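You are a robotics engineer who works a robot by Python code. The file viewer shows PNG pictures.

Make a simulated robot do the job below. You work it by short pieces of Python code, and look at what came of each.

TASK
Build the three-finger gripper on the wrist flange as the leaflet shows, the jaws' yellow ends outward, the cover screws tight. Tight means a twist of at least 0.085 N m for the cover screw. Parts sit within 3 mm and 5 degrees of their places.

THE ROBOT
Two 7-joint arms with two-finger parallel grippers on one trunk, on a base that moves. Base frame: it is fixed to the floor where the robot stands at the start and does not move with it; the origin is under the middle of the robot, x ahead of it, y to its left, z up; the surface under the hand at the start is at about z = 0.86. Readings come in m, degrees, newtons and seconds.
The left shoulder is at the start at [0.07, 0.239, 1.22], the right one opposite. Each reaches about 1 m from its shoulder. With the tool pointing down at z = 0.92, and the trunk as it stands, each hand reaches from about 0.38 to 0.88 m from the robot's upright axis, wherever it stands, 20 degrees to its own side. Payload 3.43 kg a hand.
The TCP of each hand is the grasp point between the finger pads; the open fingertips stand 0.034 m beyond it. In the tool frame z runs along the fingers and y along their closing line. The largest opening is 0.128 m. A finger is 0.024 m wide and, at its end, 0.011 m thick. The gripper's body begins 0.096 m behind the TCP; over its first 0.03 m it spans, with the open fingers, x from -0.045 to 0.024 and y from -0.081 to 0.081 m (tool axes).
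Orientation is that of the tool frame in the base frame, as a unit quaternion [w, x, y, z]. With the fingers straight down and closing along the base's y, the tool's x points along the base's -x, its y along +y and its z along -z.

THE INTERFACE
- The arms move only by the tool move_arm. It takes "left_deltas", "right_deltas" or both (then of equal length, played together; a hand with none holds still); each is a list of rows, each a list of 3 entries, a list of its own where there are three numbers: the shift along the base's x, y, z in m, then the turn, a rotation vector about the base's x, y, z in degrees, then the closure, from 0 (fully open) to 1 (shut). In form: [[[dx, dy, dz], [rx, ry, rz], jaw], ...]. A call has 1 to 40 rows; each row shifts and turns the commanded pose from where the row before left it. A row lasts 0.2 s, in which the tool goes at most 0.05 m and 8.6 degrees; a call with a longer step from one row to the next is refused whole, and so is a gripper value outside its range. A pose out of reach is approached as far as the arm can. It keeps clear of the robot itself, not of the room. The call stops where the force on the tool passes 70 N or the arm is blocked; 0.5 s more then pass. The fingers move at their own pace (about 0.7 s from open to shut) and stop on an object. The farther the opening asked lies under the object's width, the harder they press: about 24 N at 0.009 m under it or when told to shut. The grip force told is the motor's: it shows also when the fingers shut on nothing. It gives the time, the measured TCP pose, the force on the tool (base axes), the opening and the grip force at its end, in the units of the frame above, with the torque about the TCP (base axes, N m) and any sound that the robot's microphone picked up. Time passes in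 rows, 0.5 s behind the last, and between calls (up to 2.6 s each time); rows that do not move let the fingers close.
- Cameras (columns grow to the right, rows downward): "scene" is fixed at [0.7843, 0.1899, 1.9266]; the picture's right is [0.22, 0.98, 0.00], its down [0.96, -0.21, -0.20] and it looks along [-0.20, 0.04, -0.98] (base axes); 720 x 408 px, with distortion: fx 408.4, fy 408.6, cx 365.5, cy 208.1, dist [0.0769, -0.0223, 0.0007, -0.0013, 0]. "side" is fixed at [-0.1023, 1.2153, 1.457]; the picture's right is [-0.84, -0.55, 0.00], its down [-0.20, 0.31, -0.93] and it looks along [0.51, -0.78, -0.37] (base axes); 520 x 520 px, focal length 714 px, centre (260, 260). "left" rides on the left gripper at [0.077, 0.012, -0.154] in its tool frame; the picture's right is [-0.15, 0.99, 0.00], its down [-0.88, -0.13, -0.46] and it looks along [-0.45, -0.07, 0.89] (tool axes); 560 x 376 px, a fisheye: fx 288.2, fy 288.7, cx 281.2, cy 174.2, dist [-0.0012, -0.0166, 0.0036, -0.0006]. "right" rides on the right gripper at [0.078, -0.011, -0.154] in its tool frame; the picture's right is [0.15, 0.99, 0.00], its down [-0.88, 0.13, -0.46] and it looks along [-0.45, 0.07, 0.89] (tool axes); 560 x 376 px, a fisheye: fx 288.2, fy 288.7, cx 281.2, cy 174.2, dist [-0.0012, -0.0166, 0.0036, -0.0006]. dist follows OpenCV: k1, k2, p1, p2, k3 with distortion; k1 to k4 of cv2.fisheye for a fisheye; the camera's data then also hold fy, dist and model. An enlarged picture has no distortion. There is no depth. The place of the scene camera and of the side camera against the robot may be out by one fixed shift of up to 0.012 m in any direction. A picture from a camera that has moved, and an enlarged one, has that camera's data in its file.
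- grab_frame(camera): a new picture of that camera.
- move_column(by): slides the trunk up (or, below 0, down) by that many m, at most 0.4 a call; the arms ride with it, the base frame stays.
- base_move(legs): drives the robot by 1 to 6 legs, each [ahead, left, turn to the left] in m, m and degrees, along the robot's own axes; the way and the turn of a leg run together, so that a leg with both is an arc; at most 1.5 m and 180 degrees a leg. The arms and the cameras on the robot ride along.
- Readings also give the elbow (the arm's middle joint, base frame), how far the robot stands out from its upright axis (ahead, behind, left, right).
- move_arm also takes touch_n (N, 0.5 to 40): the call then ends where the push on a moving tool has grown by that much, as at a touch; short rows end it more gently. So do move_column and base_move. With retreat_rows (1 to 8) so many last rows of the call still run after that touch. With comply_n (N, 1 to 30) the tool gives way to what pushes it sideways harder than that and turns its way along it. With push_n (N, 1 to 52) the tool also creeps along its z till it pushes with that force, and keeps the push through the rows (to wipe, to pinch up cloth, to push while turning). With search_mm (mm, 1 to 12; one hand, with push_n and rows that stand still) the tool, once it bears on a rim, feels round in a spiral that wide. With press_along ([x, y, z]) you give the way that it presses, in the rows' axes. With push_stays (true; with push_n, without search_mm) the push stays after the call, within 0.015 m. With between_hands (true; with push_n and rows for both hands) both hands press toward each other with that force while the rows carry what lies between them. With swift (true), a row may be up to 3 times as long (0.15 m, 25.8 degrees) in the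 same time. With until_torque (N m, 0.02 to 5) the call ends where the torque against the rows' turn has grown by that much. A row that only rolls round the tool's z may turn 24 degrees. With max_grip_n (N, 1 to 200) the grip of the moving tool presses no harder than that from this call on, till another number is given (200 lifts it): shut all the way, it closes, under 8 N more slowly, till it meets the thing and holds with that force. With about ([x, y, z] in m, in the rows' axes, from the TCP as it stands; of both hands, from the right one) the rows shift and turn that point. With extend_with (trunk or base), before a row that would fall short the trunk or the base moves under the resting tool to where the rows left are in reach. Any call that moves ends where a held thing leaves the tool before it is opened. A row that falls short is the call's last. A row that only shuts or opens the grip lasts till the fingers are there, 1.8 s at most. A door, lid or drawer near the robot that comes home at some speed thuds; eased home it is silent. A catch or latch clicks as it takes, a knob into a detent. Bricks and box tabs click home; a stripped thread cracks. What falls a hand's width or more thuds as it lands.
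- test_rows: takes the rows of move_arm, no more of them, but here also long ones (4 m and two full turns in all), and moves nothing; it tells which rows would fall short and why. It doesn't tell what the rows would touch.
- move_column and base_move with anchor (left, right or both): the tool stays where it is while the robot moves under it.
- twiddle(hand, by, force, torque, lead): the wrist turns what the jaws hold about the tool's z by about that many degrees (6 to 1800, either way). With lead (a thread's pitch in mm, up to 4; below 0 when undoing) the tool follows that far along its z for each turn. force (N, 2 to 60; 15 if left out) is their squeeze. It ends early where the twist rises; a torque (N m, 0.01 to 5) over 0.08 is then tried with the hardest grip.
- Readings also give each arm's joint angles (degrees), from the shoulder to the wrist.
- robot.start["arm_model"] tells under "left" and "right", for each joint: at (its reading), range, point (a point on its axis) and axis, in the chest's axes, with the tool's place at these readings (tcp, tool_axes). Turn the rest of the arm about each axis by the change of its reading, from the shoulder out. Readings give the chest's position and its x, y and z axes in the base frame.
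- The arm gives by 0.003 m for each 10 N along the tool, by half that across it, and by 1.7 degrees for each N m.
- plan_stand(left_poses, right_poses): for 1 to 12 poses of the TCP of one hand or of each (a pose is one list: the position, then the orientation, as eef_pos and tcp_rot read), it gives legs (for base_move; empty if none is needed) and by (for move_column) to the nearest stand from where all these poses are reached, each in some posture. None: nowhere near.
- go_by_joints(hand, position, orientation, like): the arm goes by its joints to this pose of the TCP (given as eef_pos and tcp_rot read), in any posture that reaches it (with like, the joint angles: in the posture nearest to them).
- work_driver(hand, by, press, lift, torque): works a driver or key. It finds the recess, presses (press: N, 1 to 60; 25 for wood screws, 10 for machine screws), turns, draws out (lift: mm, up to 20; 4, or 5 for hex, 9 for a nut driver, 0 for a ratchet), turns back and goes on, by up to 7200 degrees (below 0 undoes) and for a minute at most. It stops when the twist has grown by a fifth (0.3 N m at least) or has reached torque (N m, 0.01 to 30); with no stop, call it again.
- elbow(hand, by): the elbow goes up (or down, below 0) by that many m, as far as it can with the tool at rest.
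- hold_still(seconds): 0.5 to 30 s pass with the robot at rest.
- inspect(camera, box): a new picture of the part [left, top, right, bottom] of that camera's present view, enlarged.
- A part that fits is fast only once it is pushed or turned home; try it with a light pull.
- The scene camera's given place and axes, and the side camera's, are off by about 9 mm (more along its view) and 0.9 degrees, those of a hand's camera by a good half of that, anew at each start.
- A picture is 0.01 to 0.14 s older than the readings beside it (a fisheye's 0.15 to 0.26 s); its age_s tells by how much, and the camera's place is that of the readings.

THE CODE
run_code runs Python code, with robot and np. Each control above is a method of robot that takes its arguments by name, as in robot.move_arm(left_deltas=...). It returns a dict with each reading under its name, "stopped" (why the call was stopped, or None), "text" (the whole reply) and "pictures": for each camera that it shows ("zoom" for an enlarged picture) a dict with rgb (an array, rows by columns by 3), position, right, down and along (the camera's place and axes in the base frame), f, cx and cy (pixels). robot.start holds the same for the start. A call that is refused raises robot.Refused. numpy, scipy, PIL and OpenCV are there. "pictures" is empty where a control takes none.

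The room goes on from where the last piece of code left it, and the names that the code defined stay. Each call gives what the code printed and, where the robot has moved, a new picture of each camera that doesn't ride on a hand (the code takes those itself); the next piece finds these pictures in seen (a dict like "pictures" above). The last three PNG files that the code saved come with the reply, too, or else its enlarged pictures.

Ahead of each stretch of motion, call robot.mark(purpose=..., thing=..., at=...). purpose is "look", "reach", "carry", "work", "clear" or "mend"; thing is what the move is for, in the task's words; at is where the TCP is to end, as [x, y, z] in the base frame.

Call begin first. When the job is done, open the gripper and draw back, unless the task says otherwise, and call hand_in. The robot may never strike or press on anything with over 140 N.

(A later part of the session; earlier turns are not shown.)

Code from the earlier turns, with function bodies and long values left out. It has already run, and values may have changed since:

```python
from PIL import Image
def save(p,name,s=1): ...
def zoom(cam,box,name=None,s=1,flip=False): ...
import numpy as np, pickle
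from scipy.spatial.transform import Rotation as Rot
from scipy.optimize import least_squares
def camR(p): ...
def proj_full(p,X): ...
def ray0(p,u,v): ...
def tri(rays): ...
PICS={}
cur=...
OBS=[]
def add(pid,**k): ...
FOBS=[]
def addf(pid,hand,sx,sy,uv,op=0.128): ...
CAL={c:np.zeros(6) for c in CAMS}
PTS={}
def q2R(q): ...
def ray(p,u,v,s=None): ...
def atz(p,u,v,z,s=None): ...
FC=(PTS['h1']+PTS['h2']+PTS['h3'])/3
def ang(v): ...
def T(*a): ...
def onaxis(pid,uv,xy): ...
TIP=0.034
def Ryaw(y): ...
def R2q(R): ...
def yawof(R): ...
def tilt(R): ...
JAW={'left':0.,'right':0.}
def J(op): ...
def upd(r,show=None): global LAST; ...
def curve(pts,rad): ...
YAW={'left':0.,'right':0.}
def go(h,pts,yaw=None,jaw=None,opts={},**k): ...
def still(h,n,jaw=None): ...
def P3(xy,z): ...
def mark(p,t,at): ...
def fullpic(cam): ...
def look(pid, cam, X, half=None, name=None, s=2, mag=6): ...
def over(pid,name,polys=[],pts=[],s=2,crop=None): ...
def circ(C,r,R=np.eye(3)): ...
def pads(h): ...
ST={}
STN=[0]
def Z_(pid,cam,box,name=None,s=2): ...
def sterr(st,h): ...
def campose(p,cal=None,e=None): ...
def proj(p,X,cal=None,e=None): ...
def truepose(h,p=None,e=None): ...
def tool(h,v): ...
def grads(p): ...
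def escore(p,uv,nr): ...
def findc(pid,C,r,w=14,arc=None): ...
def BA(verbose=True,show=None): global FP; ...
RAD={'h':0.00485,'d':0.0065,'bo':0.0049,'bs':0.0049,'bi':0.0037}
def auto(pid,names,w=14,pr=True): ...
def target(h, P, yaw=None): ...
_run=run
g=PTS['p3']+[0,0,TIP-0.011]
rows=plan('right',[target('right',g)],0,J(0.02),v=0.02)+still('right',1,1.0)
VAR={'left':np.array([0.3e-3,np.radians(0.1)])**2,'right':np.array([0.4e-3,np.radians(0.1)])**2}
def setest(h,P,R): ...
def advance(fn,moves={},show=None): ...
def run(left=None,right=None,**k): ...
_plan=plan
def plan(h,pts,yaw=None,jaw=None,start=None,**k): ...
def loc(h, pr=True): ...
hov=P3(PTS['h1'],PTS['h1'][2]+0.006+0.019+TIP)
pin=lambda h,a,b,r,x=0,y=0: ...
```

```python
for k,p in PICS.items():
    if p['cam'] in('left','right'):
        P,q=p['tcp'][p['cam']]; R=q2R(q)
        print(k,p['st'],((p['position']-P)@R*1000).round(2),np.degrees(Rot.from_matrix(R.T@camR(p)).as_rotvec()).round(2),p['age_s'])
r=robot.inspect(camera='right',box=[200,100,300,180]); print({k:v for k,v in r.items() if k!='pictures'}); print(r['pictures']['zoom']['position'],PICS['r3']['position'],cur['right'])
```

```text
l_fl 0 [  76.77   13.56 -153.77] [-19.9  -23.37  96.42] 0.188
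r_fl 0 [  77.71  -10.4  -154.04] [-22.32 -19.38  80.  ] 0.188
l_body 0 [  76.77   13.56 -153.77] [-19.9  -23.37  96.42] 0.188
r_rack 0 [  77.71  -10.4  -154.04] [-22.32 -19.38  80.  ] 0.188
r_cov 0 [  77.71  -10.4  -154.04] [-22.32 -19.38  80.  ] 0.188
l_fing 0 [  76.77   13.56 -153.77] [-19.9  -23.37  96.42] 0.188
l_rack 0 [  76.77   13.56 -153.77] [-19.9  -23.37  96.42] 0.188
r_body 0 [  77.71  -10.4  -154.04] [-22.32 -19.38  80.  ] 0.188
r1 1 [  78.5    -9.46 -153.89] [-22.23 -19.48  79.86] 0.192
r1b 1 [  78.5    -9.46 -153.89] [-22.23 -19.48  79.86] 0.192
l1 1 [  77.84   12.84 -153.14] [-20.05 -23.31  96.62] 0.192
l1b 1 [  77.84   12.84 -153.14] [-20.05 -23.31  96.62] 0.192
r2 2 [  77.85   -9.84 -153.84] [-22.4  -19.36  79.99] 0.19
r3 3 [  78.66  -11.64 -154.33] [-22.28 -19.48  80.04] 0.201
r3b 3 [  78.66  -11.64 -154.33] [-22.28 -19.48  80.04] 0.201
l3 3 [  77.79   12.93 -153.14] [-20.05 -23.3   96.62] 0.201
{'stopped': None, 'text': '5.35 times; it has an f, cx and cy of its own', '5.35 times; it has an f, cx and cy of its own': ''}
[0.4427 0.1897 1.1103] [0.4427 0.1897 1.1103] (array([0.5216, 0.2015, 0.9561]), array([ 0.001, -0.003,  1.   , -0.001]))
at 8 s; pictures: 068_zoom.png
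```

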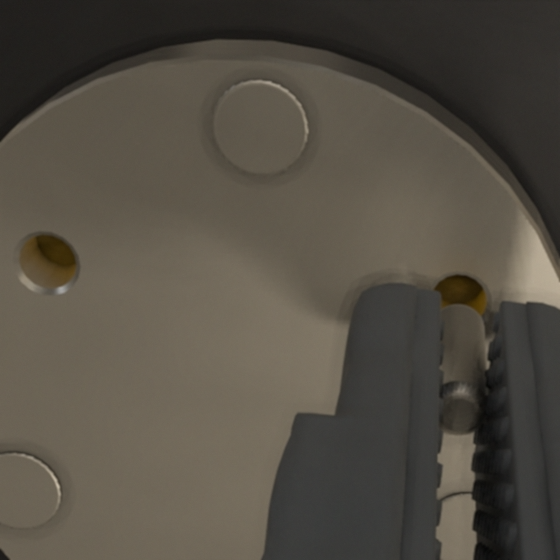

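```python
HE={'left':(np.array([0.0773,0.0125,-0.1537]),Rot.from_rotvec(np.radians([-19.98,-23.34,96.52])).as_matrix()),
    'right':(np.array([0.078,-0.0105,-0.154]),Rot.from_rotvec(np.radians([-22.31,-19.42,79.97])).as_matrix())}
def campose(p,cal=None,e=None):
    c=p['cam']; cal=CAL[c] if cal is None else cal
    if c in HE:
        P,R=truepose(c,p if 'tcp' in p else None,e); o=P+R@HE[c][0]; R=R@HE[c][1]
    else:
        if '_R' not in p: p['_R']=camR(p)
        R=p['_R']; o=np.array(p['position'])
    return o+R@cal[:3],R@Rot.from_rotvec(cal[3:]).as_matrix()
def pictcp(p):
    c=p['cam']; R=camR(p)@HE[c][1].T; return p['position']-R@HE[c][0],R
OBS[:]=[o for o in OBS if not(o[0]=='r3' and o[1] in('h1','h3','d2'))]
addf('r3b','right',1,-1,(507,422),0.0065);addf('r3b','right',1,1,(641,447),0.0065)
FOBS.append(('d3','right',1,1,0.0065,np.array([480+386,480+138])/3));FOBS.append(('d3','right',1,-1,0.0065,np.array([480+427,480+104])/3))
Z_('r3c','right',[200,100,300,180]); auto('r3c',['h2','d1','d3'])
look('r3d','right',PTS['y3'],mag=2.5,name='a.png')
for k in list(ST): 
    if k[0]>=2: ST[k]=np.zeros(6)
BA()
for k in ['l_fl','r_fl','r1','l1','r3']:
    p=PICS[k]; P,R=truepose(p['cam'],p); P2,R2=pictcp(p); print(k,'true-pic',((P-P2)*1000).round(2),np.degrees(Rot.from_matrix(R@R2.T).as_rotvec()).round(2))
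over('r3b','b.png',pads('right')+pin('right',0.023,0.053,0.004)+[(circ(PTS['h1'],0.00485),(255,0,0))],crop=(200,200,920,920))
over('d3','c.png',pads('right')+pin('right',0.023,0.053,0.004)+[(circ(PTS['h1'],0.00485),(255,0,0))],s=3,crop=(480,480,1080,1080))
```

```text
r3c [('h2', [8.8, 5.0], np.float64(0.71)), ('d1', [6.0, 6.8], np.float64(0.68))]
scene [ 8.9 -5.5  3.4] [-0.77 -0.05 -0.12]
side [ 2.7  4.2 11. ] [-0.21 -0.21 -0.25]
left [-1.3  2.6 -6.1] [-0.05  0.16  0.1 ]
right [-0.7 -1.8 -8.9] [ 0.21 -0.   -0.25]
FP [11.786   0.8822 34.0133] h1 [520.6037 199.7583 899.0373]
(0, 'left') [0.08 0.18 0.13] [-0.09 -0.04  0.05]
(0, 'right') [-0.69  0.45 -0.21] [ 0.21  0.14 -0.02]
(1, 'left') [-0.15  0.33 -0.84] [ 0.07  0.03 -0.05]
(1, 'right') [0.98 0.31 0.58] [ 0.07  0.12 -0.03]
(2, 'right') [ 0. -0. -0.] [-0. -0.  0.]
(3, 'right') [-0.13 -1.64  0.43] [-0.2  -0.21 -0.05]
{'l_fl': 0.59, 'r_rack': 0.6, 'r3': 0.79, 'r3c': 0.81}
[('l_fl', [-0.3, 1.5]), ('l_fl', [-0.0, -3.5]), ('l_fing', [1.5, 0.3]), ('d_lf', [-0.5, -2.0]), ('s_lf', [-0.1, 1.3]), ('s_lf', [0.2, -1.6]), ('s_lf', [-0.8, 1.9]), ('r1', [1.8, -2.1]), ('r1', [0.6, -2.0]), ('d1', [-1.5, 0.3]), ('r2', [-1.3, 0.1]), ('r3b', [-0.0, -1.8]), ('d3', [-2.5, -2.0]), ('d3', [-1.9, -0.1])]
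l_fl true-pic [-0.37 -0.76  0.08] [-0.   -0.08 -0.03]
r_fl true-pic [-0.93  0.28 -0.23] [ 0.17  0.12 -0.01]
r1 true-pic [ 1.48 -0.56  0.7 ] [ 0.18  0.12 -0.12]
l1 true-pic [ 0.49  0.18 -0.29] [-0.01  0.01  0.04]
r3 true-pic [ 0.47 -0.29  0.08] [-0.16 -0.19  0.03]
at 8 s; pictures: a.png, b.png, c.png
```

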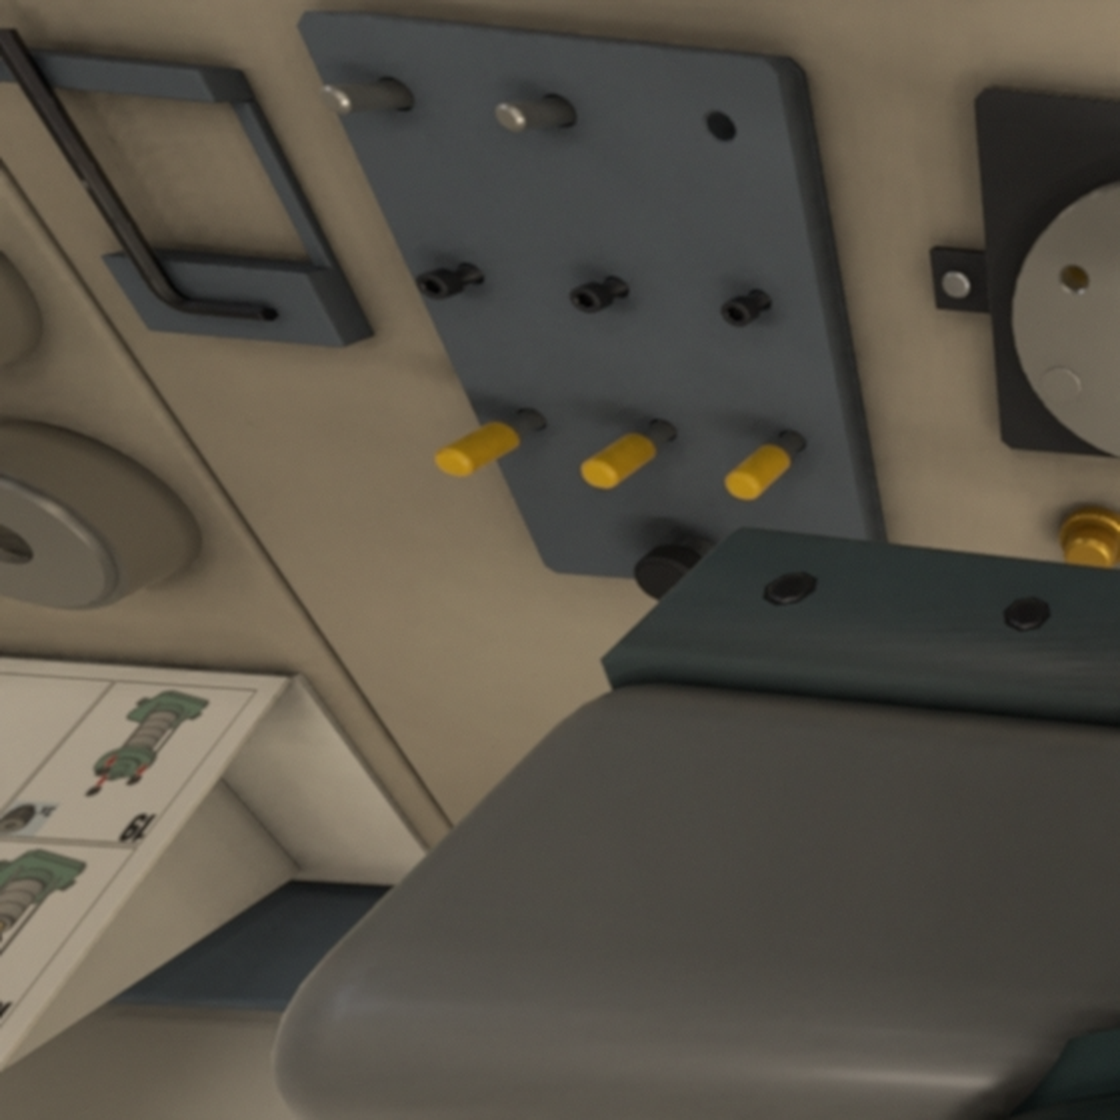

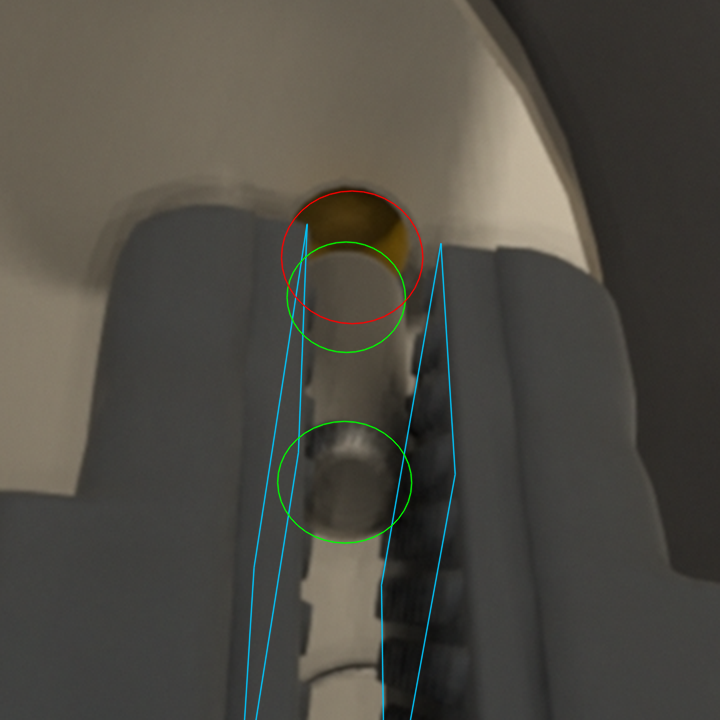

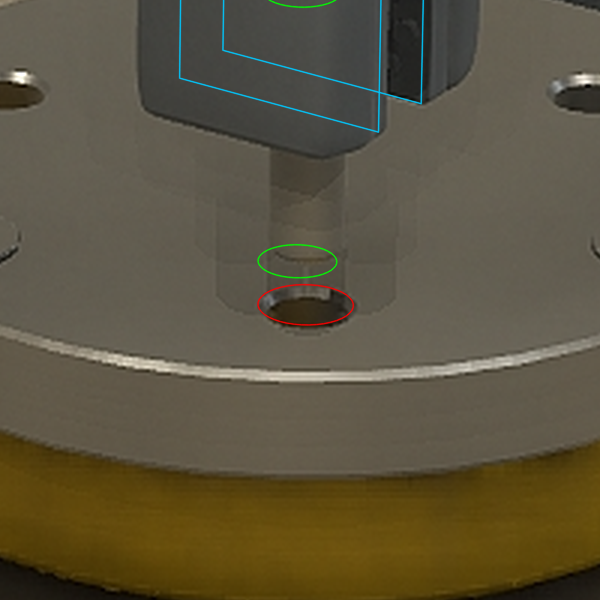

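```python
P,_=truepose('right'); print(P)
tg=P+[0.0001,-0.0003,0]
mark('work','dowel pin',P3(tg,P[2]-0.02))
rows=plan('right',[tg+[0,0,-0.004],tg+[0,0,-0.0235]],0,v=0.004,rad=0.002)
r=run(right=rows,touch_n=10)
def sidepic(X,name='b.png',polys=[],half=300,s=3,pid='dtmp'):
    p=look(pid,'side',X); u,v=(proj(p,X)*s).astype(int); over(pid,name,polys,s=s,crop=(max(u-half,0),max(v-half,0),u+half,v+half))
sidepic(PTS['h1'],polys=pads('right'))
```

```text
[0.5215 0.1999 0.9565]
r t 10.4 est [521.5 200.2 939.1] yaw -0.13 [ 0.05 -0.11] read-pred [0. 0. 0.] [ 0.54  0.32 -0.64] F [-1.8, 0.5, 0.8] T [0.01, 0.07, -0.02] op 0.0065 g 24.1 stop: stopped in row 7 (right hand): the force on the tool changed by as much as was asked; the commanded pose now lies on the row's line, as far along as the tool got
   >> stopped in row 7 (right hand): the force on the tool changed by as much as was asked; the commanded pose now lies on the row's line, as far along as the tool got
at 10 s; pictures: scene, side, b.png
```

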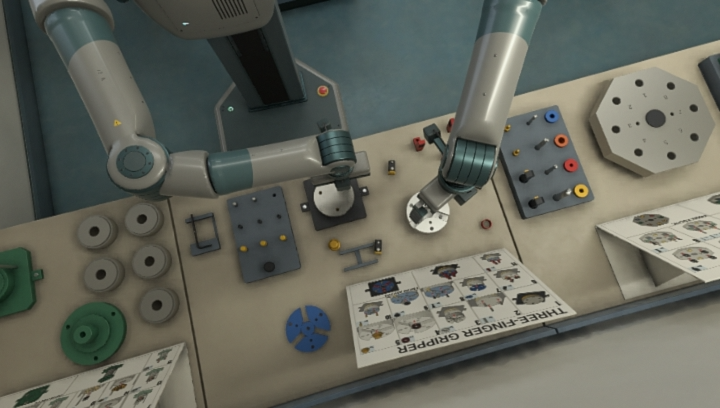

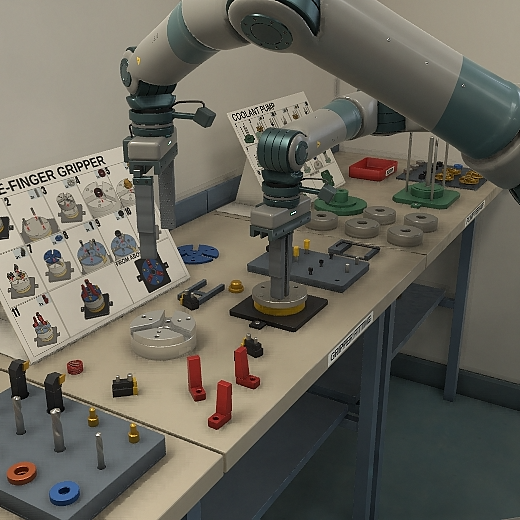

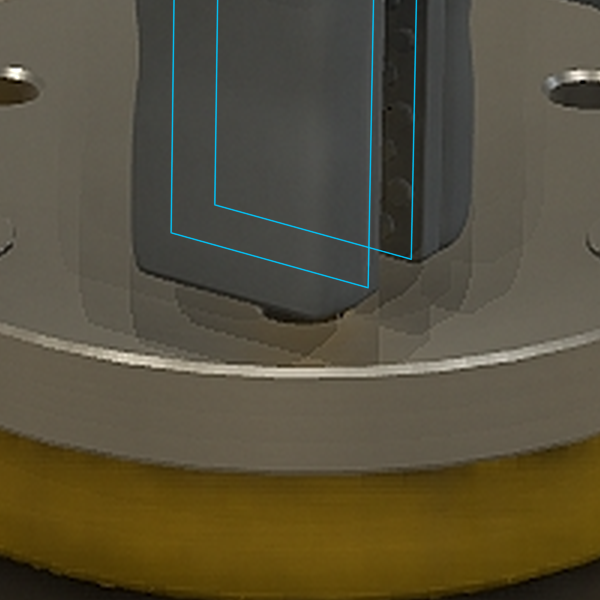

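```python
mark('work','dowel pin',truepose('right')[0])
r=run(right=[[[0,0,-0.002],[0,0,0],1.0]]*5,touch_n=20)
look('r4','right',tool('right',[0,0,0.03]),mag=6)
over('r4','a.png',pads('right')+pin('right',0.022,0.052,0.004),crop=(200,200,920,920))
sidepic(PTS['h1'],polys=pads('right'))
```

```text
r t 11.9 est [520.5 199.5 934.4] yaw -0.17 [ 0.26 -0.16] read-pred [-1.  -0.7  5.3] [ 0.53 -0.12 -0.1 ] F [-0.2, 0.7, 13.9] T [0.04, -0.03, -0.01] op 0.0068 g 24.0 stop: None
at 12 s; pictures: scene, side, a.png, b.png
```

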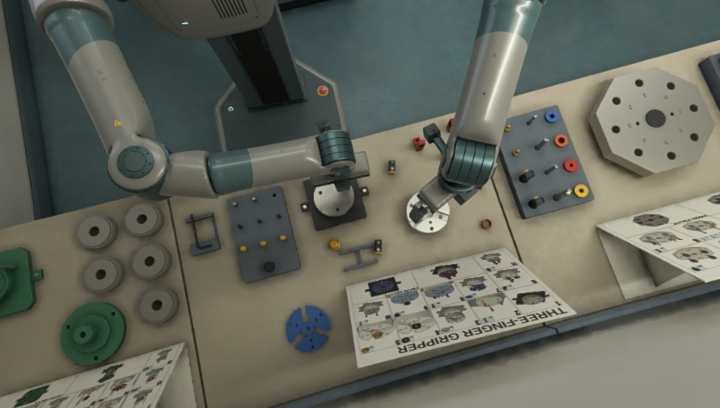

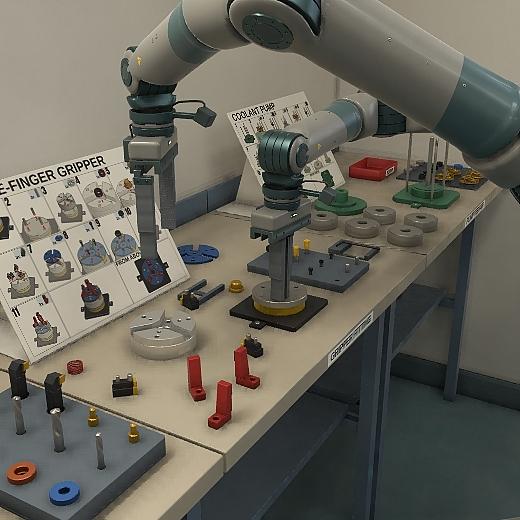

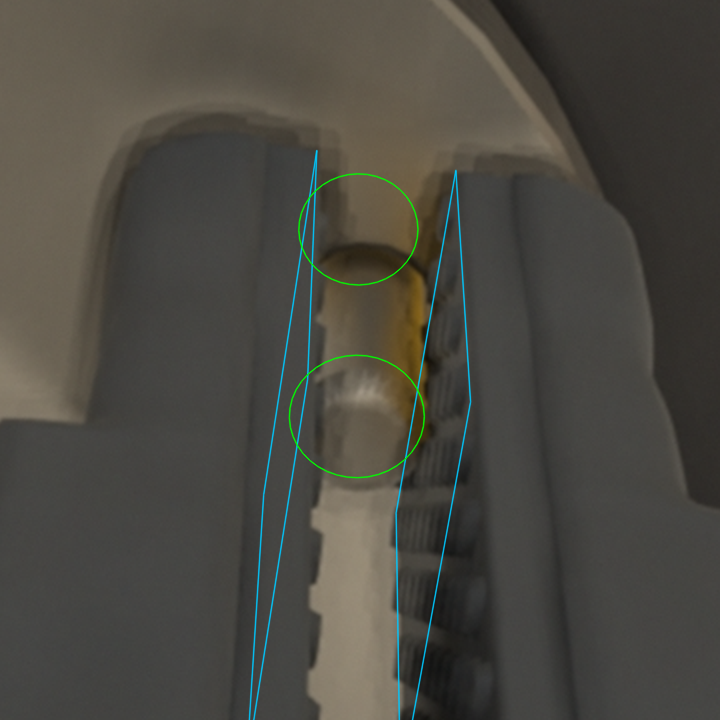

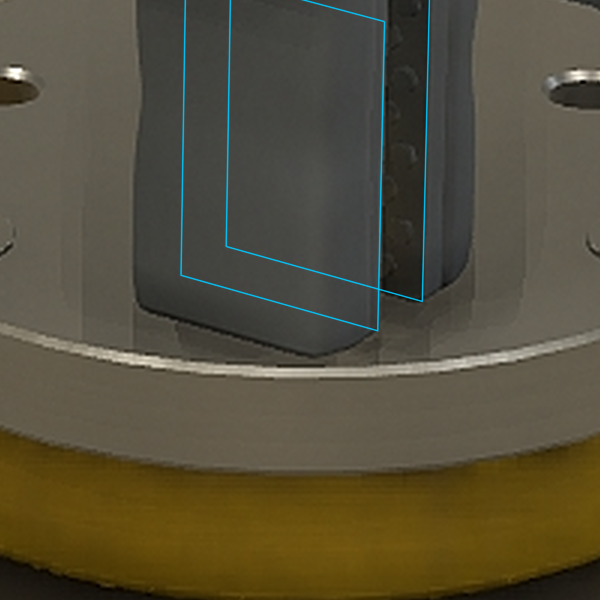

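```python
look('r4b','right',PTS['h2'],mag=6); auto('r4b',['h2','d1','d3']); look('r4c','right',PTS['d1'],mag=6); auto('r4c',['h2','d1']);loc('right')
def crop_at(pid,X,name,polys=[],half=250,s=5,pts=[]):
    u,v=(proj(PICS[pid],X)*s).astype(int); over(pid,name,polys,pts,s=s,crop=(max(u-half,0),max(v-half,0),u+half,v+half))
def join(names,out):
    ims=[Image.open(n) for n in names]; W=sum(i.width for i in ims); H=max(i.height for i in ims); o=Image.new('RGB',(W,H)); x=0
    for i in ims: o.paste(i,(x,0)); x+=i.width
    o.save(out)
    import os
    for n in names: os.remove(n)
crop_at('r4b',PTS['h2'],'t1.png',[(circ(PTS['h2'],0.00485),(255,0,0)),circ(PTS['h2']-[0,0,0.012],0.0042),(circ(PTS['h2']-[0,0,0.016],0.0042),(0,200,255))],s=4)
crop_at('r4b',PTS['h2'],'t2.png',s=4)
crop_at('l3',PTS['h3'],'t3.png',[(circ(PTS['h3'],0.00485),(255,0,0)),circ(PTS['h3']-[0,0,0.012],0.0042)],s=6)
join(['t1.png','t2.png','t3.png'],'a.png')
```

```text
r4b [('h2', [2.4, 0.4], np.float64(0.7)), ('d1', [0.8, -1.6], np.float64(0.45)), ('d3', [0.6, -1.2], np.float64(0.63))]
r4c [('h2', [2.8, 0.8], np.float64(0.69)), ('d1', [2.0, -1.4], np.float64(0.64))]
loc right [520.64 199.3  934.51] yaw -0.22 [ 0.25 -0.15] shift [ 0.14 -0.2   0.11] [-0.02  0.01 -0.05] res {'h2': 1.8, 'd1': 0.6, 'd3': 1.5}
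at 12 s; pictures: a.png
```

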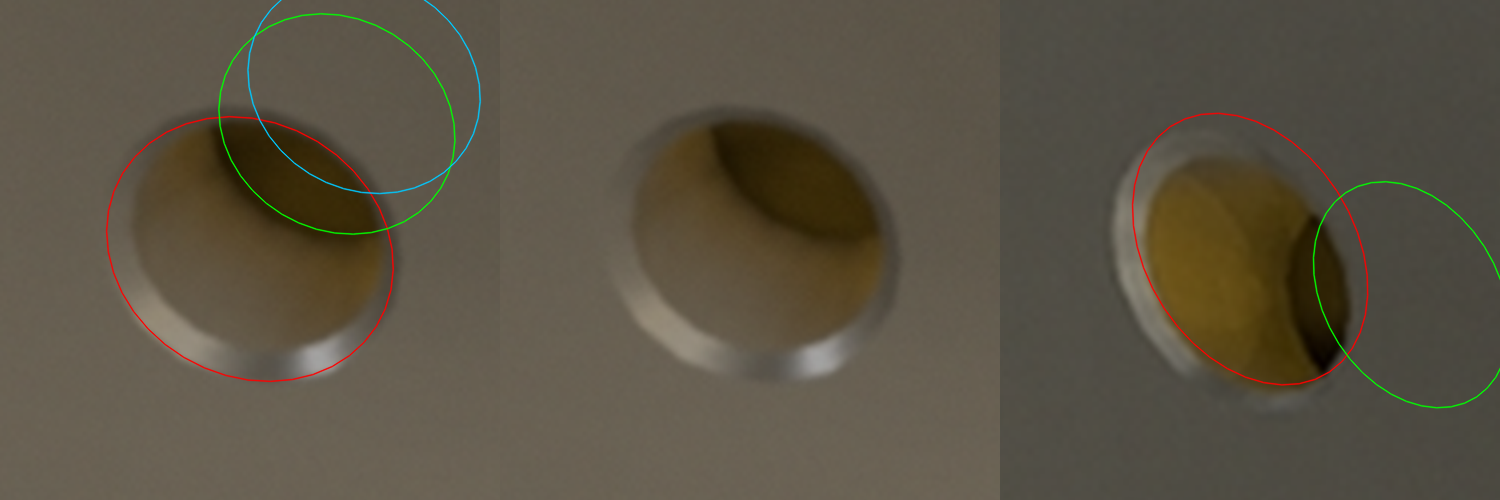

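```python
r=run(right=[[[0,0,0.0035],[0,0,0],1.0]]*2+still('right',4))
print(r['text'][-400:])
look('r5','right',tool('right',[0,0,0.03]),mag=6)
over('r5','t1.png',pads('right')+pin('right',0.022,0.052,0.004),crop=(260,260,860,860))
sidepic(PTS['h1'],'t2.png',polys=pads('right')); join(['t1.png','t2.png'],'a.png')
```

```text
r t 13.1 est [520.1 199.6 934.6] yaw -0.22 [ 0.27 -0.16] read-pred [-0.5  0.3 -6.9] [ 0.21 -0.08 -0.01] F [2.1, 2.6, -1.1] T [0.08, -0.09, -0.01] op 0.0067 g 24.2 stop: None
les: [88.0, -8.8, -94.5, 82.1, -91.9, 85.1, -88.6]
right_elbow: [0.4889, -0.1401, 1.2034]
right joints allow a turn about the tool's z of: [260.0, -80.0]
trunk travel left (down, up): [-0.698, 0.242]
robot x, y, heading: [-0.0, 0.0001, 0.1]
stands out: [0.687, 0.299, 0.597, 0.305]
chest position: [0.0054, 0.0032, 1.2167]
chest axes: [[1.0, 0.0, -0.0047], [0.0, 1.0, -0.0024], [0.0047, 0.0024, 1.0]]
at 13 s; pictures: scene, side, a.png
```

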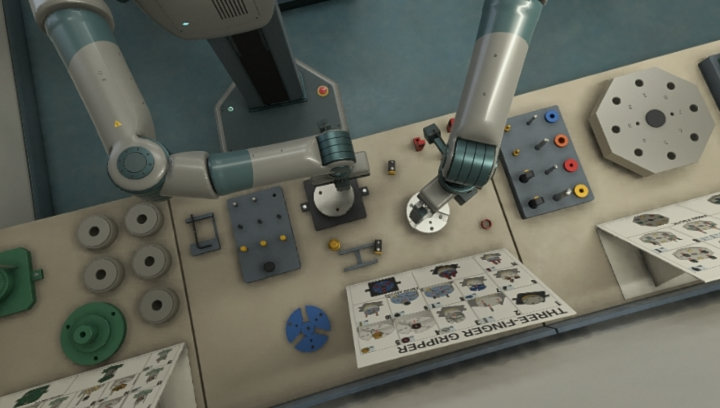

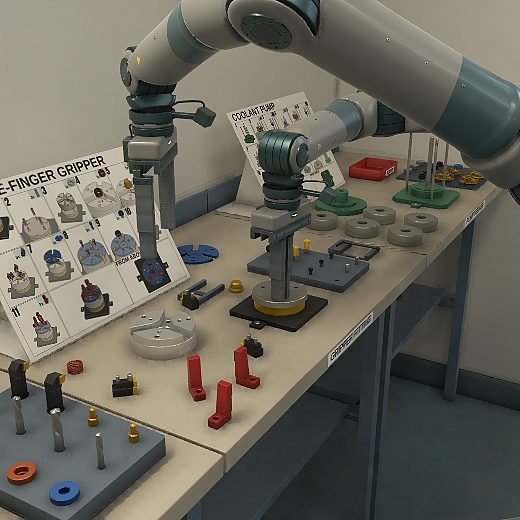

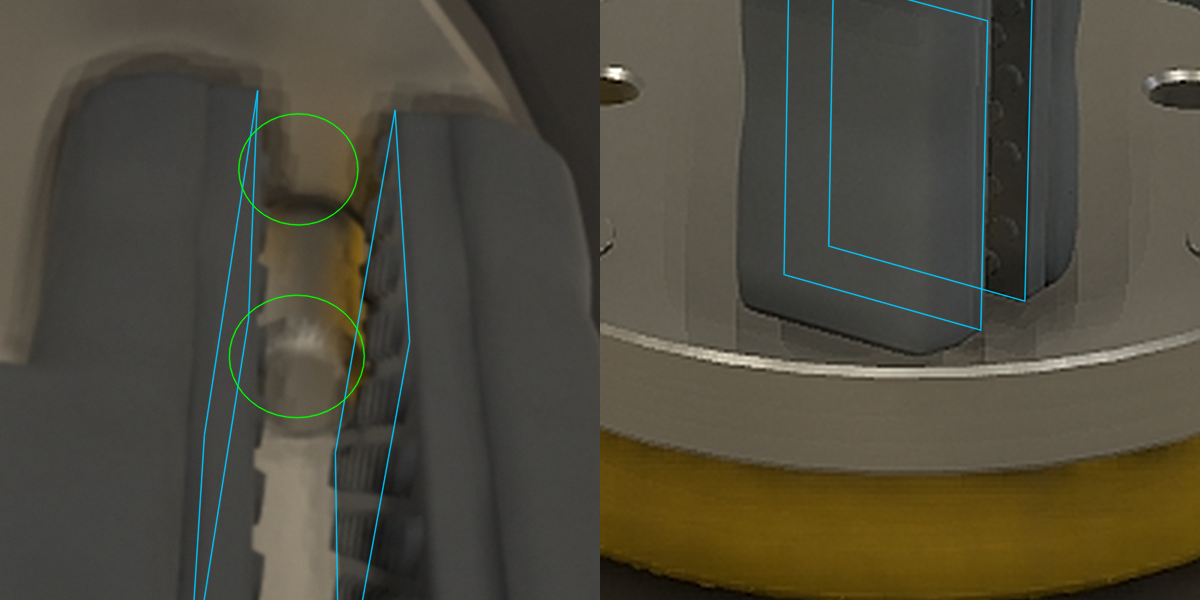

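```python
RAD['h']=0.005
def pick(h,thing,g,yaw,op,via,wid=None,close=1.0,release=True,app=0.03,opts={},v=0.04):
    P=truepose(h)[0]
    mark('reach',thing,g)
    pts=list(via)+[np.array(g)]
    rows=plan(h,pts,yaw,J(op),rad=0.025,span=(1,len(pts)-1) if len(pts)>2 else None,jspan=(1,len(pts)-1) if len(pts)>2 else None,v=v)
    if close is not None: rows+=still(h,1,close)
    return run(**{h:rows},**opts)
def letgo(h,thing,op,up,pre=0.0):
    P=truepose(h)[0]; mark('clear',thing,P+[0,0,up])
    return still(h,1,J(op))
def clear_and_pick(h,old,oldop,thing,g,yaw,op,zs,close=1.0,via=[],opts={},zs2=None):
    P=truepose(h)[0]; mark('clear',old,P3(P,zs))
    run(**{h:still(h,1,J(oldop))})
    return pick(h,thing,g,yaw,op,[P3(P,zs)]+list(via)+[P3(g,zs if zs2 is None else zs2)],close=close,opts=opts)
P,R=truepose('right'); setest('right',P+[0,0,0.001],R)
g=PTS['p2']+[0,0,TIP-0.011]
clear_and_pick('right','dowel pin',0.022,'dowel pin',g,0,0.022,0.97)
look('r6','right',tool('right',[0,0,0.03]),mag=2.5,name='a.png')
sidepic(PTS['h1'],'b.png',[circ(PTS['h1']+[0,0,0.018],0.004)])
```

```text
r t 13.9 est [520.1 199.6 935.6] yaw -0.23 [ 0.3  -0.17] read-pred [ 0.  -0.3 -0.4] [ 0.19 -0.07 -0.  ] F [0.0, -1.2, 0.1] T [-0.04, 0.01, 0.0] op 0.0218 g 0.0 stop: None
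r t 16.9 est [501.7 -32.5 916.8] yaw -0.07 [0.04 0.07] read-pred [1.  0.  0.9] [ 0.11  0.23 -0.23] F [0.6, -0.3, 1.0] T [0.02, 0.0, -0.02] op 0.0065 g 23.8 stop: None
at 17 s; pictures: scene, side, a.png, b.png
```

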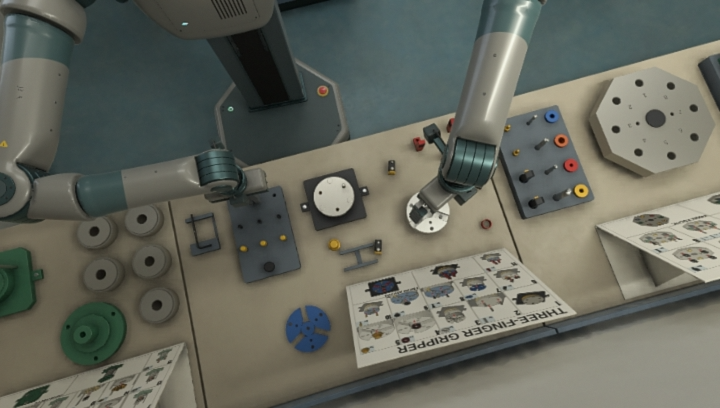

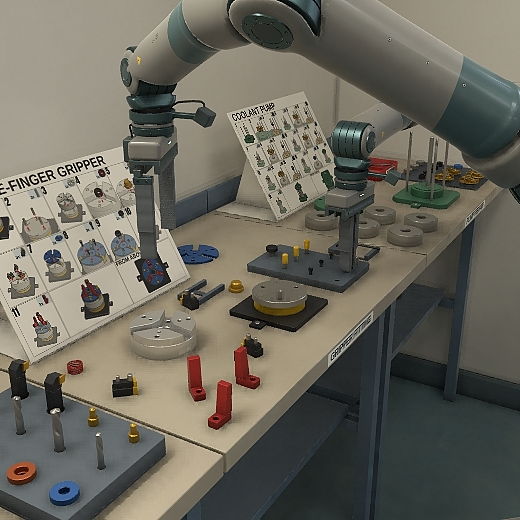

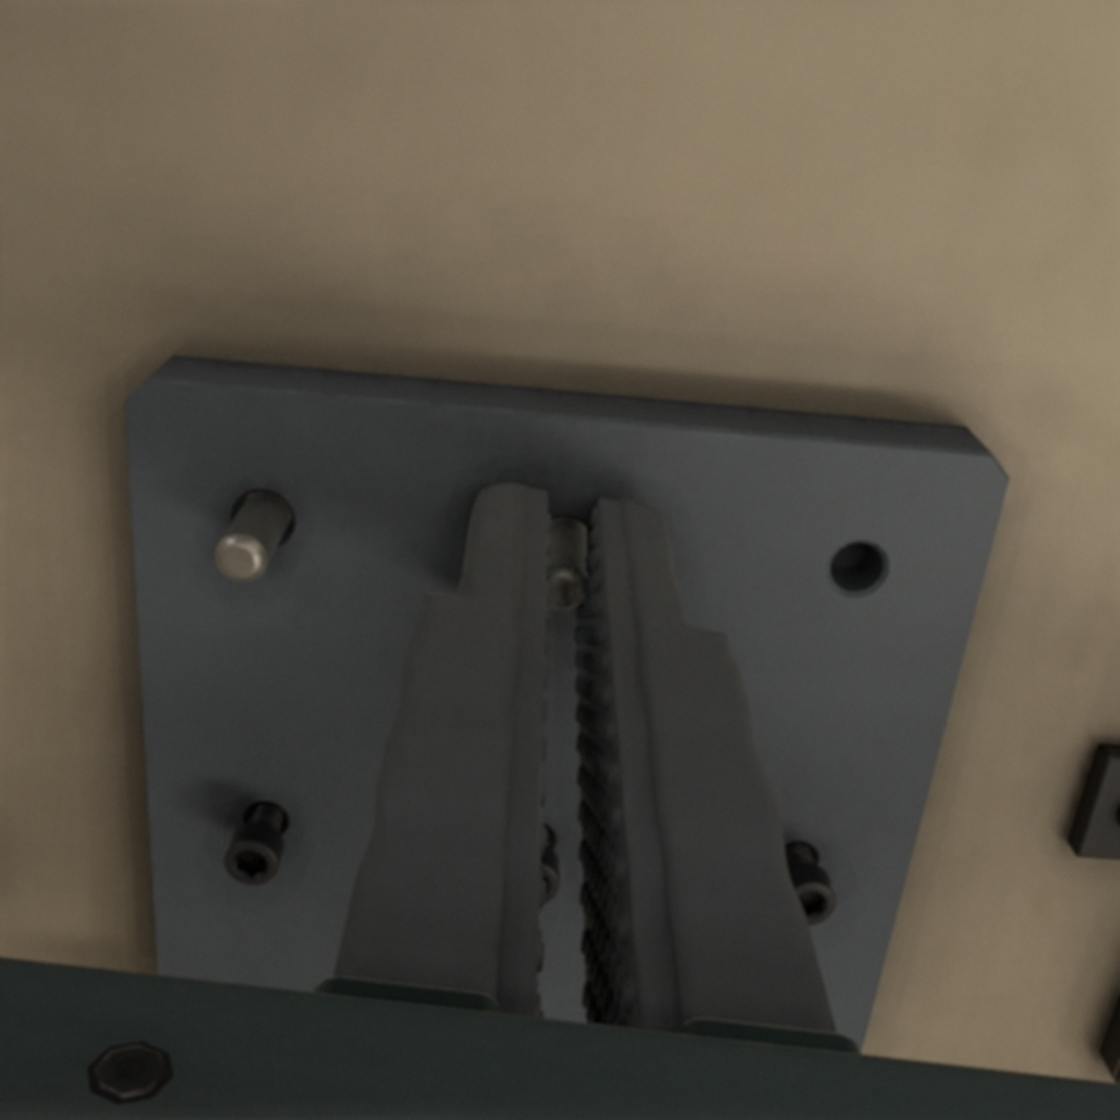

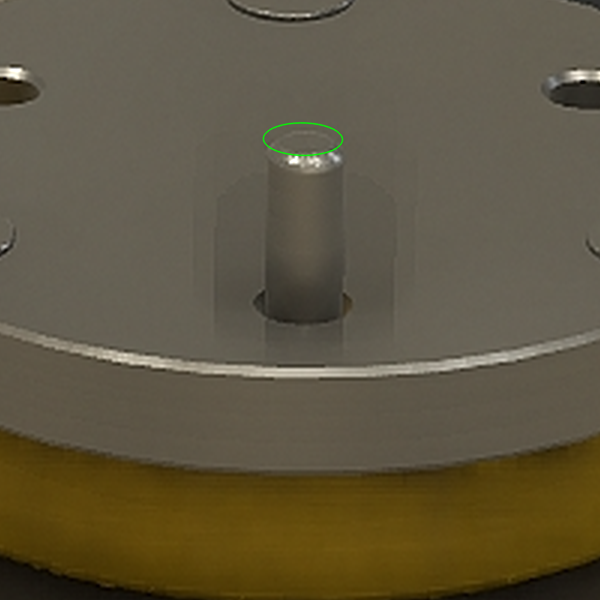

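```python
add('r6',p1=(240,553),s1=(251,860)); loc('right')
def intool(h,X): P,R=truepose(h); return (np.array(X)-P)@R
top=atz('r6',563,591,PTS['p2'][2]); off=intool('right',top); print('pin top in tool',off*1000, (top-PTS['p2'])*1000)
def carry(h,thing,hov,yaw,zs,via=[],rad=0.025,zs2=None,v=0.04):
    P=truepose(h)[0]; mark('carry',thing,hov)
    pts=[P3(P,zs)]+list(via)+[P3(hov,zs if zs2 is None else zs2),np.array(hov)]
    return go(h,pts,yaw,rad=rad,span=(1,len(pts)-1),v=v)
def hover(X,off,yaw,dz): return np.array(X)+[0,0,dz]-Ryaw(yaw)@np.array(off)
off[1]=0
carry('right','dowel pin',hover(PTS['h3'],off+[0,0,0.03],0,0.006),0,0.985)
look('r7','right',tool('right',[0.01,0,0.05]),mag=3); auto('r7',['h2','d1','d2','d3']); loc('right')
def check(h,X,polys,tag,mag=6):
    look(tag+'h',h,X,mag=mag); crop_at(tag+'h',X,'t1.png',polys,half=280,s=2)
    look(tag+'d','side',X); crop_at(tag+'d',X,'t2.png',polys,half=280,s=3)
    look(tag+'s','scene',X); crop_at(tag+'s',X,'t3.png',polys,half=280,s=3)
    join(['t1.png','t2.png','t3.png'],'a.png')
check('right',PTS['h3']+[0,0,0.008],pin('right',off[2],off[2]+0.03,0.004,off[0])+[(circ(PTS['h3'],0.005),(255,0,0))],'c7')
print('tip-hole',(tool('right',off+[0,0,0.03])-PTS['h3'])*1000)
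```

```text
loc right [502.31 -32.71 915.93] yaw -0.07 [0.05 0.13] shift [ 0.58 -0.2  -0.84] [0.01 0.06 0.01] res {'p1': 1.0, 's1': 1.6}
pin top in tool [-0.0881  0.2826 22.8046] [1.3727 0.1258 0.    ]
r t 19.7 est [576.  172.4 958.5] yaw 0.07 [-0.    0.07] read-pred [0.3 1.4 0.8] [-0.    0.23  0.23] F [0.3, 0.3, 0.2] T [-0.01, -0.02, 0.0] op 0.0065 g 23.6 stop: None
r7 [('h2', [3.6, 3.6], np.float64(0.76)), ('d1', [4.6, 2.2], np.float64(0.63)), ('d2', [1.8, 0.8], np.float64(1.0)), ('d3', [3.2, 0.2], np.float64(0.52))]
loc right [575.62 171.57 959.33] yaw 0.16 [-0.    0.07] shift [-0.41 -0.85  0.85] [-0.   -0.    0.09] res {'h2': 2.1, 'd1': 1.2, 'd2': 0.4, 'd3': 0.6}
tip-hole [-0.2786  0.1836  7.4281]
at 20 s; pictures: scene, side, a.png
```

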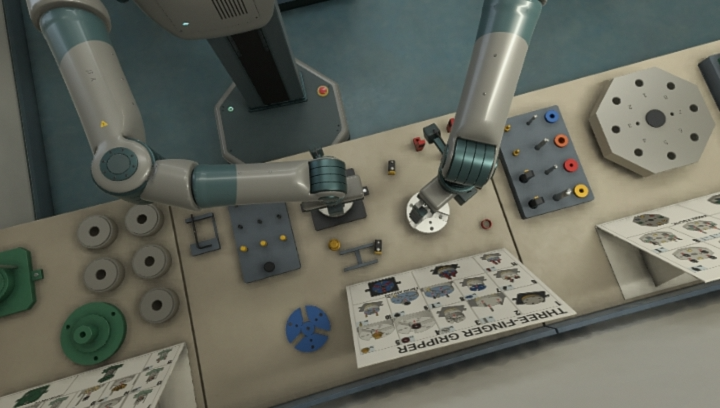

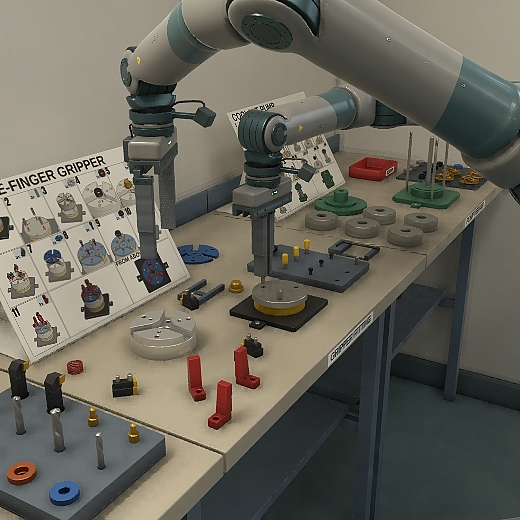

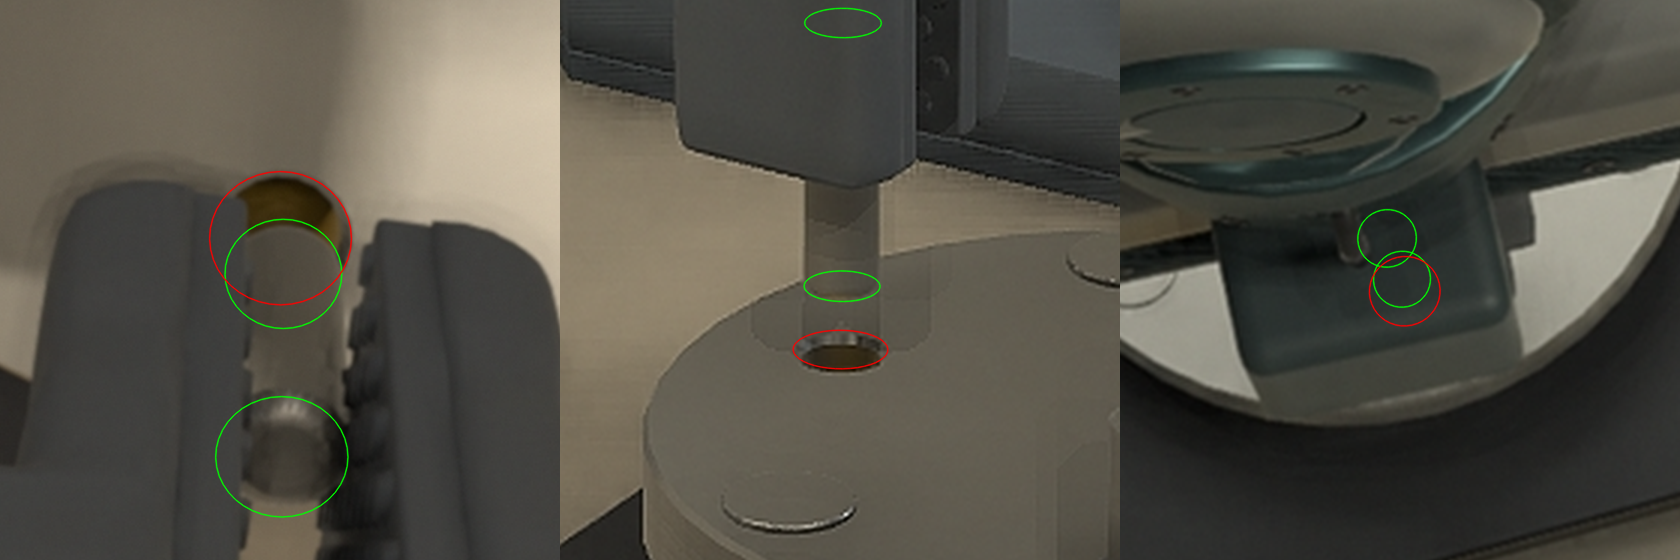

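```python
def insert(h,thing,d,depth,touch=10,v=0.004,first=0.003,yaw=None):
    P=truepose(h)[0]; e=P+[d[0],d[1],-depth]; mark('work',thing,e)
    r=run(**{h:plan(h,[P+[d[0],d[1],-first],e],YAW[h] if yaw is None else yaw,v=v,rad=0.002,span=(0,1))},touch_n=touch)
    print('sank',((P-truepose(h)[0])[2]*1000).round(1)); return r
r=insert('right','dowel pin',[0.0002,-0.0003],0.025,yaw=0)
if abs(truepose('right')[0][2]-0.9399)<0.002:
    g=PTS['p1']+[0,0,TIP-0.011]
    clear_and_pick('right','dowel pin',0.022,'dowel pin',g,0,0.022,0.972)
    look('r8','right',tool('right',[0,0,0.03]),mag=2.5); crop_at('r8',tool('right',[-0.02,0.03,0.03]),'t1.png',[circ(PTS['p1'],0.004)],pts=[PTS['s1'],PTS['s2']],half=350,s=2)
    sidepic(FC,'t2.png',[circ(PTS[k]+[0,0,0.0175],0.004) for k in('h1','h3')],half=350,s=2); join(['t1.png','t2.png'],'a.png')
    print((proj(PICS['r8'],tool('right',[-0.02,0.03,0.03]))*2).astype(int)-350)
```

```text
r t 21.9 est [575.6 171.3 939.5] yaw -0.10 [-0.08 -0.13] read-pred [0. 0. 0.] [-0.11 -0.3  -0.39] F [1.3, -0.8, 1.5] T [-0.01, -0.05, 0.0] op 0.0065 g 24.3 stop: stopped in row 7 (right hand): the force on the tool changed by as much as was asked; the commanded pose now lies on the row's line, as far along as the tool got
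   >> stopped in row 7 (right hand): the force on the tool changed by as much as was asked; the commanded pose now lies on the row's line, as far along as the tool got
sank 19.8
r t 22.5 est [575.3 171.3 939.6] yaw -0.15 [-0.14 -0.17] read-pred [-0.7  0.   0.3] [-0.15 -0.1  -0.13] F [-0.3, -0.1, 0.6] T [0.02, 0.0, -0.03] op 0.022 g 0.1 stop: None
r t 25.8 est [503.6 -82.2 914.7] yaw 0.15 [-0.05  0.05] read-pred [-0.1  0.2 -1.9] [-0.11  0.11  0.34] F [-0.6, -0.2, -0.3] T [-0.03, 0.02, 0.0] op 0.0067 g 23.8 stop: None
[369 353]
at 26 s; pictures: scene, side, a.png
```

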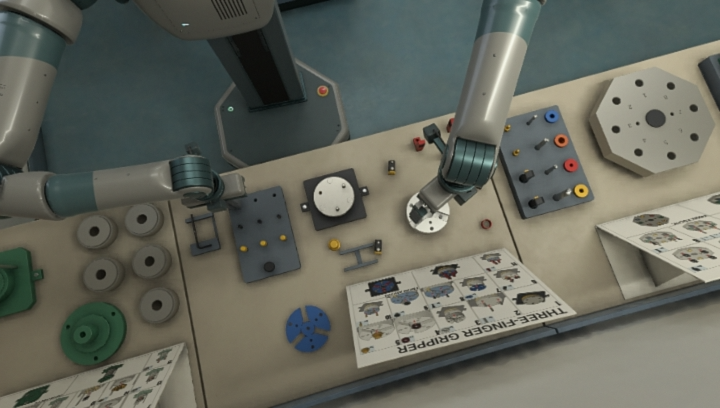

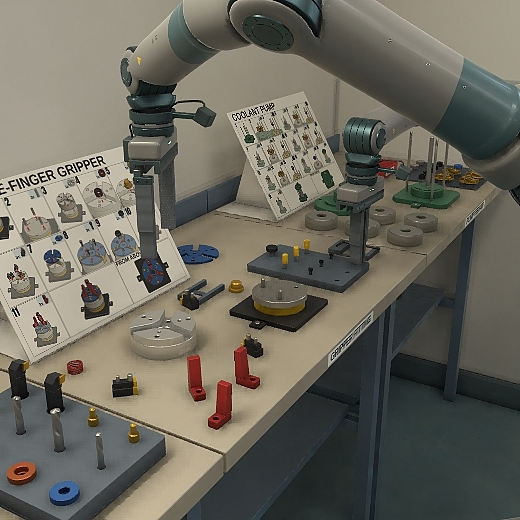

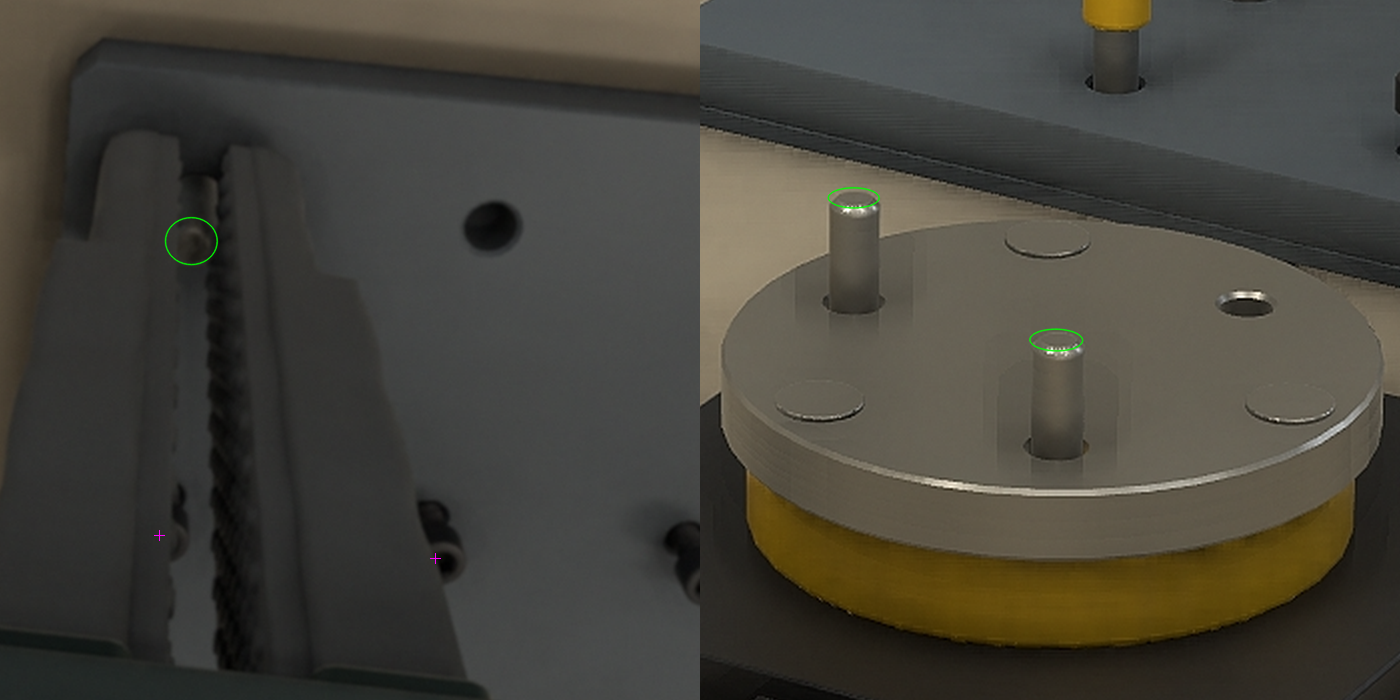

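```python
add('r8',s2=(369+441,353+562)); loc('right')
top=atz('r8',369+193,353+238,PTS['p1'][2]); off=intool('right',top); print(off*1000); off[1]=0
carry('right','dowel pin',hover(PTS['h2'],off+[0,0,0.03],0,0.006),0,0.978)
look('r9','right',tool('right',[0.0,0.02,0.05]),mag=3); auto('r9',['d1','d2']); loc('right')
def check(h,X,polys,tag,mag=6,scene=False,half=280,sh=2,sd=3):
    look(tag+'h',h,X,mag=mag); crop_at(tag+'h',X,'t1.png',polys,half=half,s=sh)
    look(tag+'d','side',X); crop_at(tag+'d',X,'t2.png',polys,half=half,s=sd); n=['t1.png','t2.png']
    if scene: look(tag+'s','scene',X); crop_at(tag+'s',X,'t3.png',polys,half=half,s=sd); n.append('t3.png')
    join(n,'a.png')
check('right',PTS['h2']+[0,0,0.008],pin('right',off[2],off[2]+0.03,0.004,off[0])+[(circ(PTS['h2'],0.005),(255,0,0))],'c9')
print('tip-hole',(tool('right',off+[0,0,0.03])-PTS['h2'])*1000)
```

```text
loc right [503.4  -83.15 914.24] yaw 0.14 [-0.07  0.07] shift [-0.23 -0.91 -0.45] [-0.02  0.02 -0.01] res {'s2': 0.1}
[ 0.6796  0.0144 21.0651]
r t 28.5 est [523.9 136.8 957.8] yaw -0.07 [0.   0.07] read-pred [-0.7 -1.1  2.2] [-0.    0.23 -0.23] F [0.2, 0.2, 0.0] T [0.01, 0.05, -0.05] op 0.0067 g 24.0 stop: None
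r9 [('d1', [1.4, -3.0], np.float64(1.02)), ('d2', [0.6, -2.8], np.float64(0.83))]
loc right [524.67 136.58 958.25] yaw -0.04 [0.01 0.04] shift [ 0.77 -0.22  0.46] [ 0.01 -0.03  0.03] res {'d1': 0.3, 'd2': 0.3}
tip-hole [ 0.1904 -1.0029  8.0826]
at 28 s; pictures: scene, side, a.png
```

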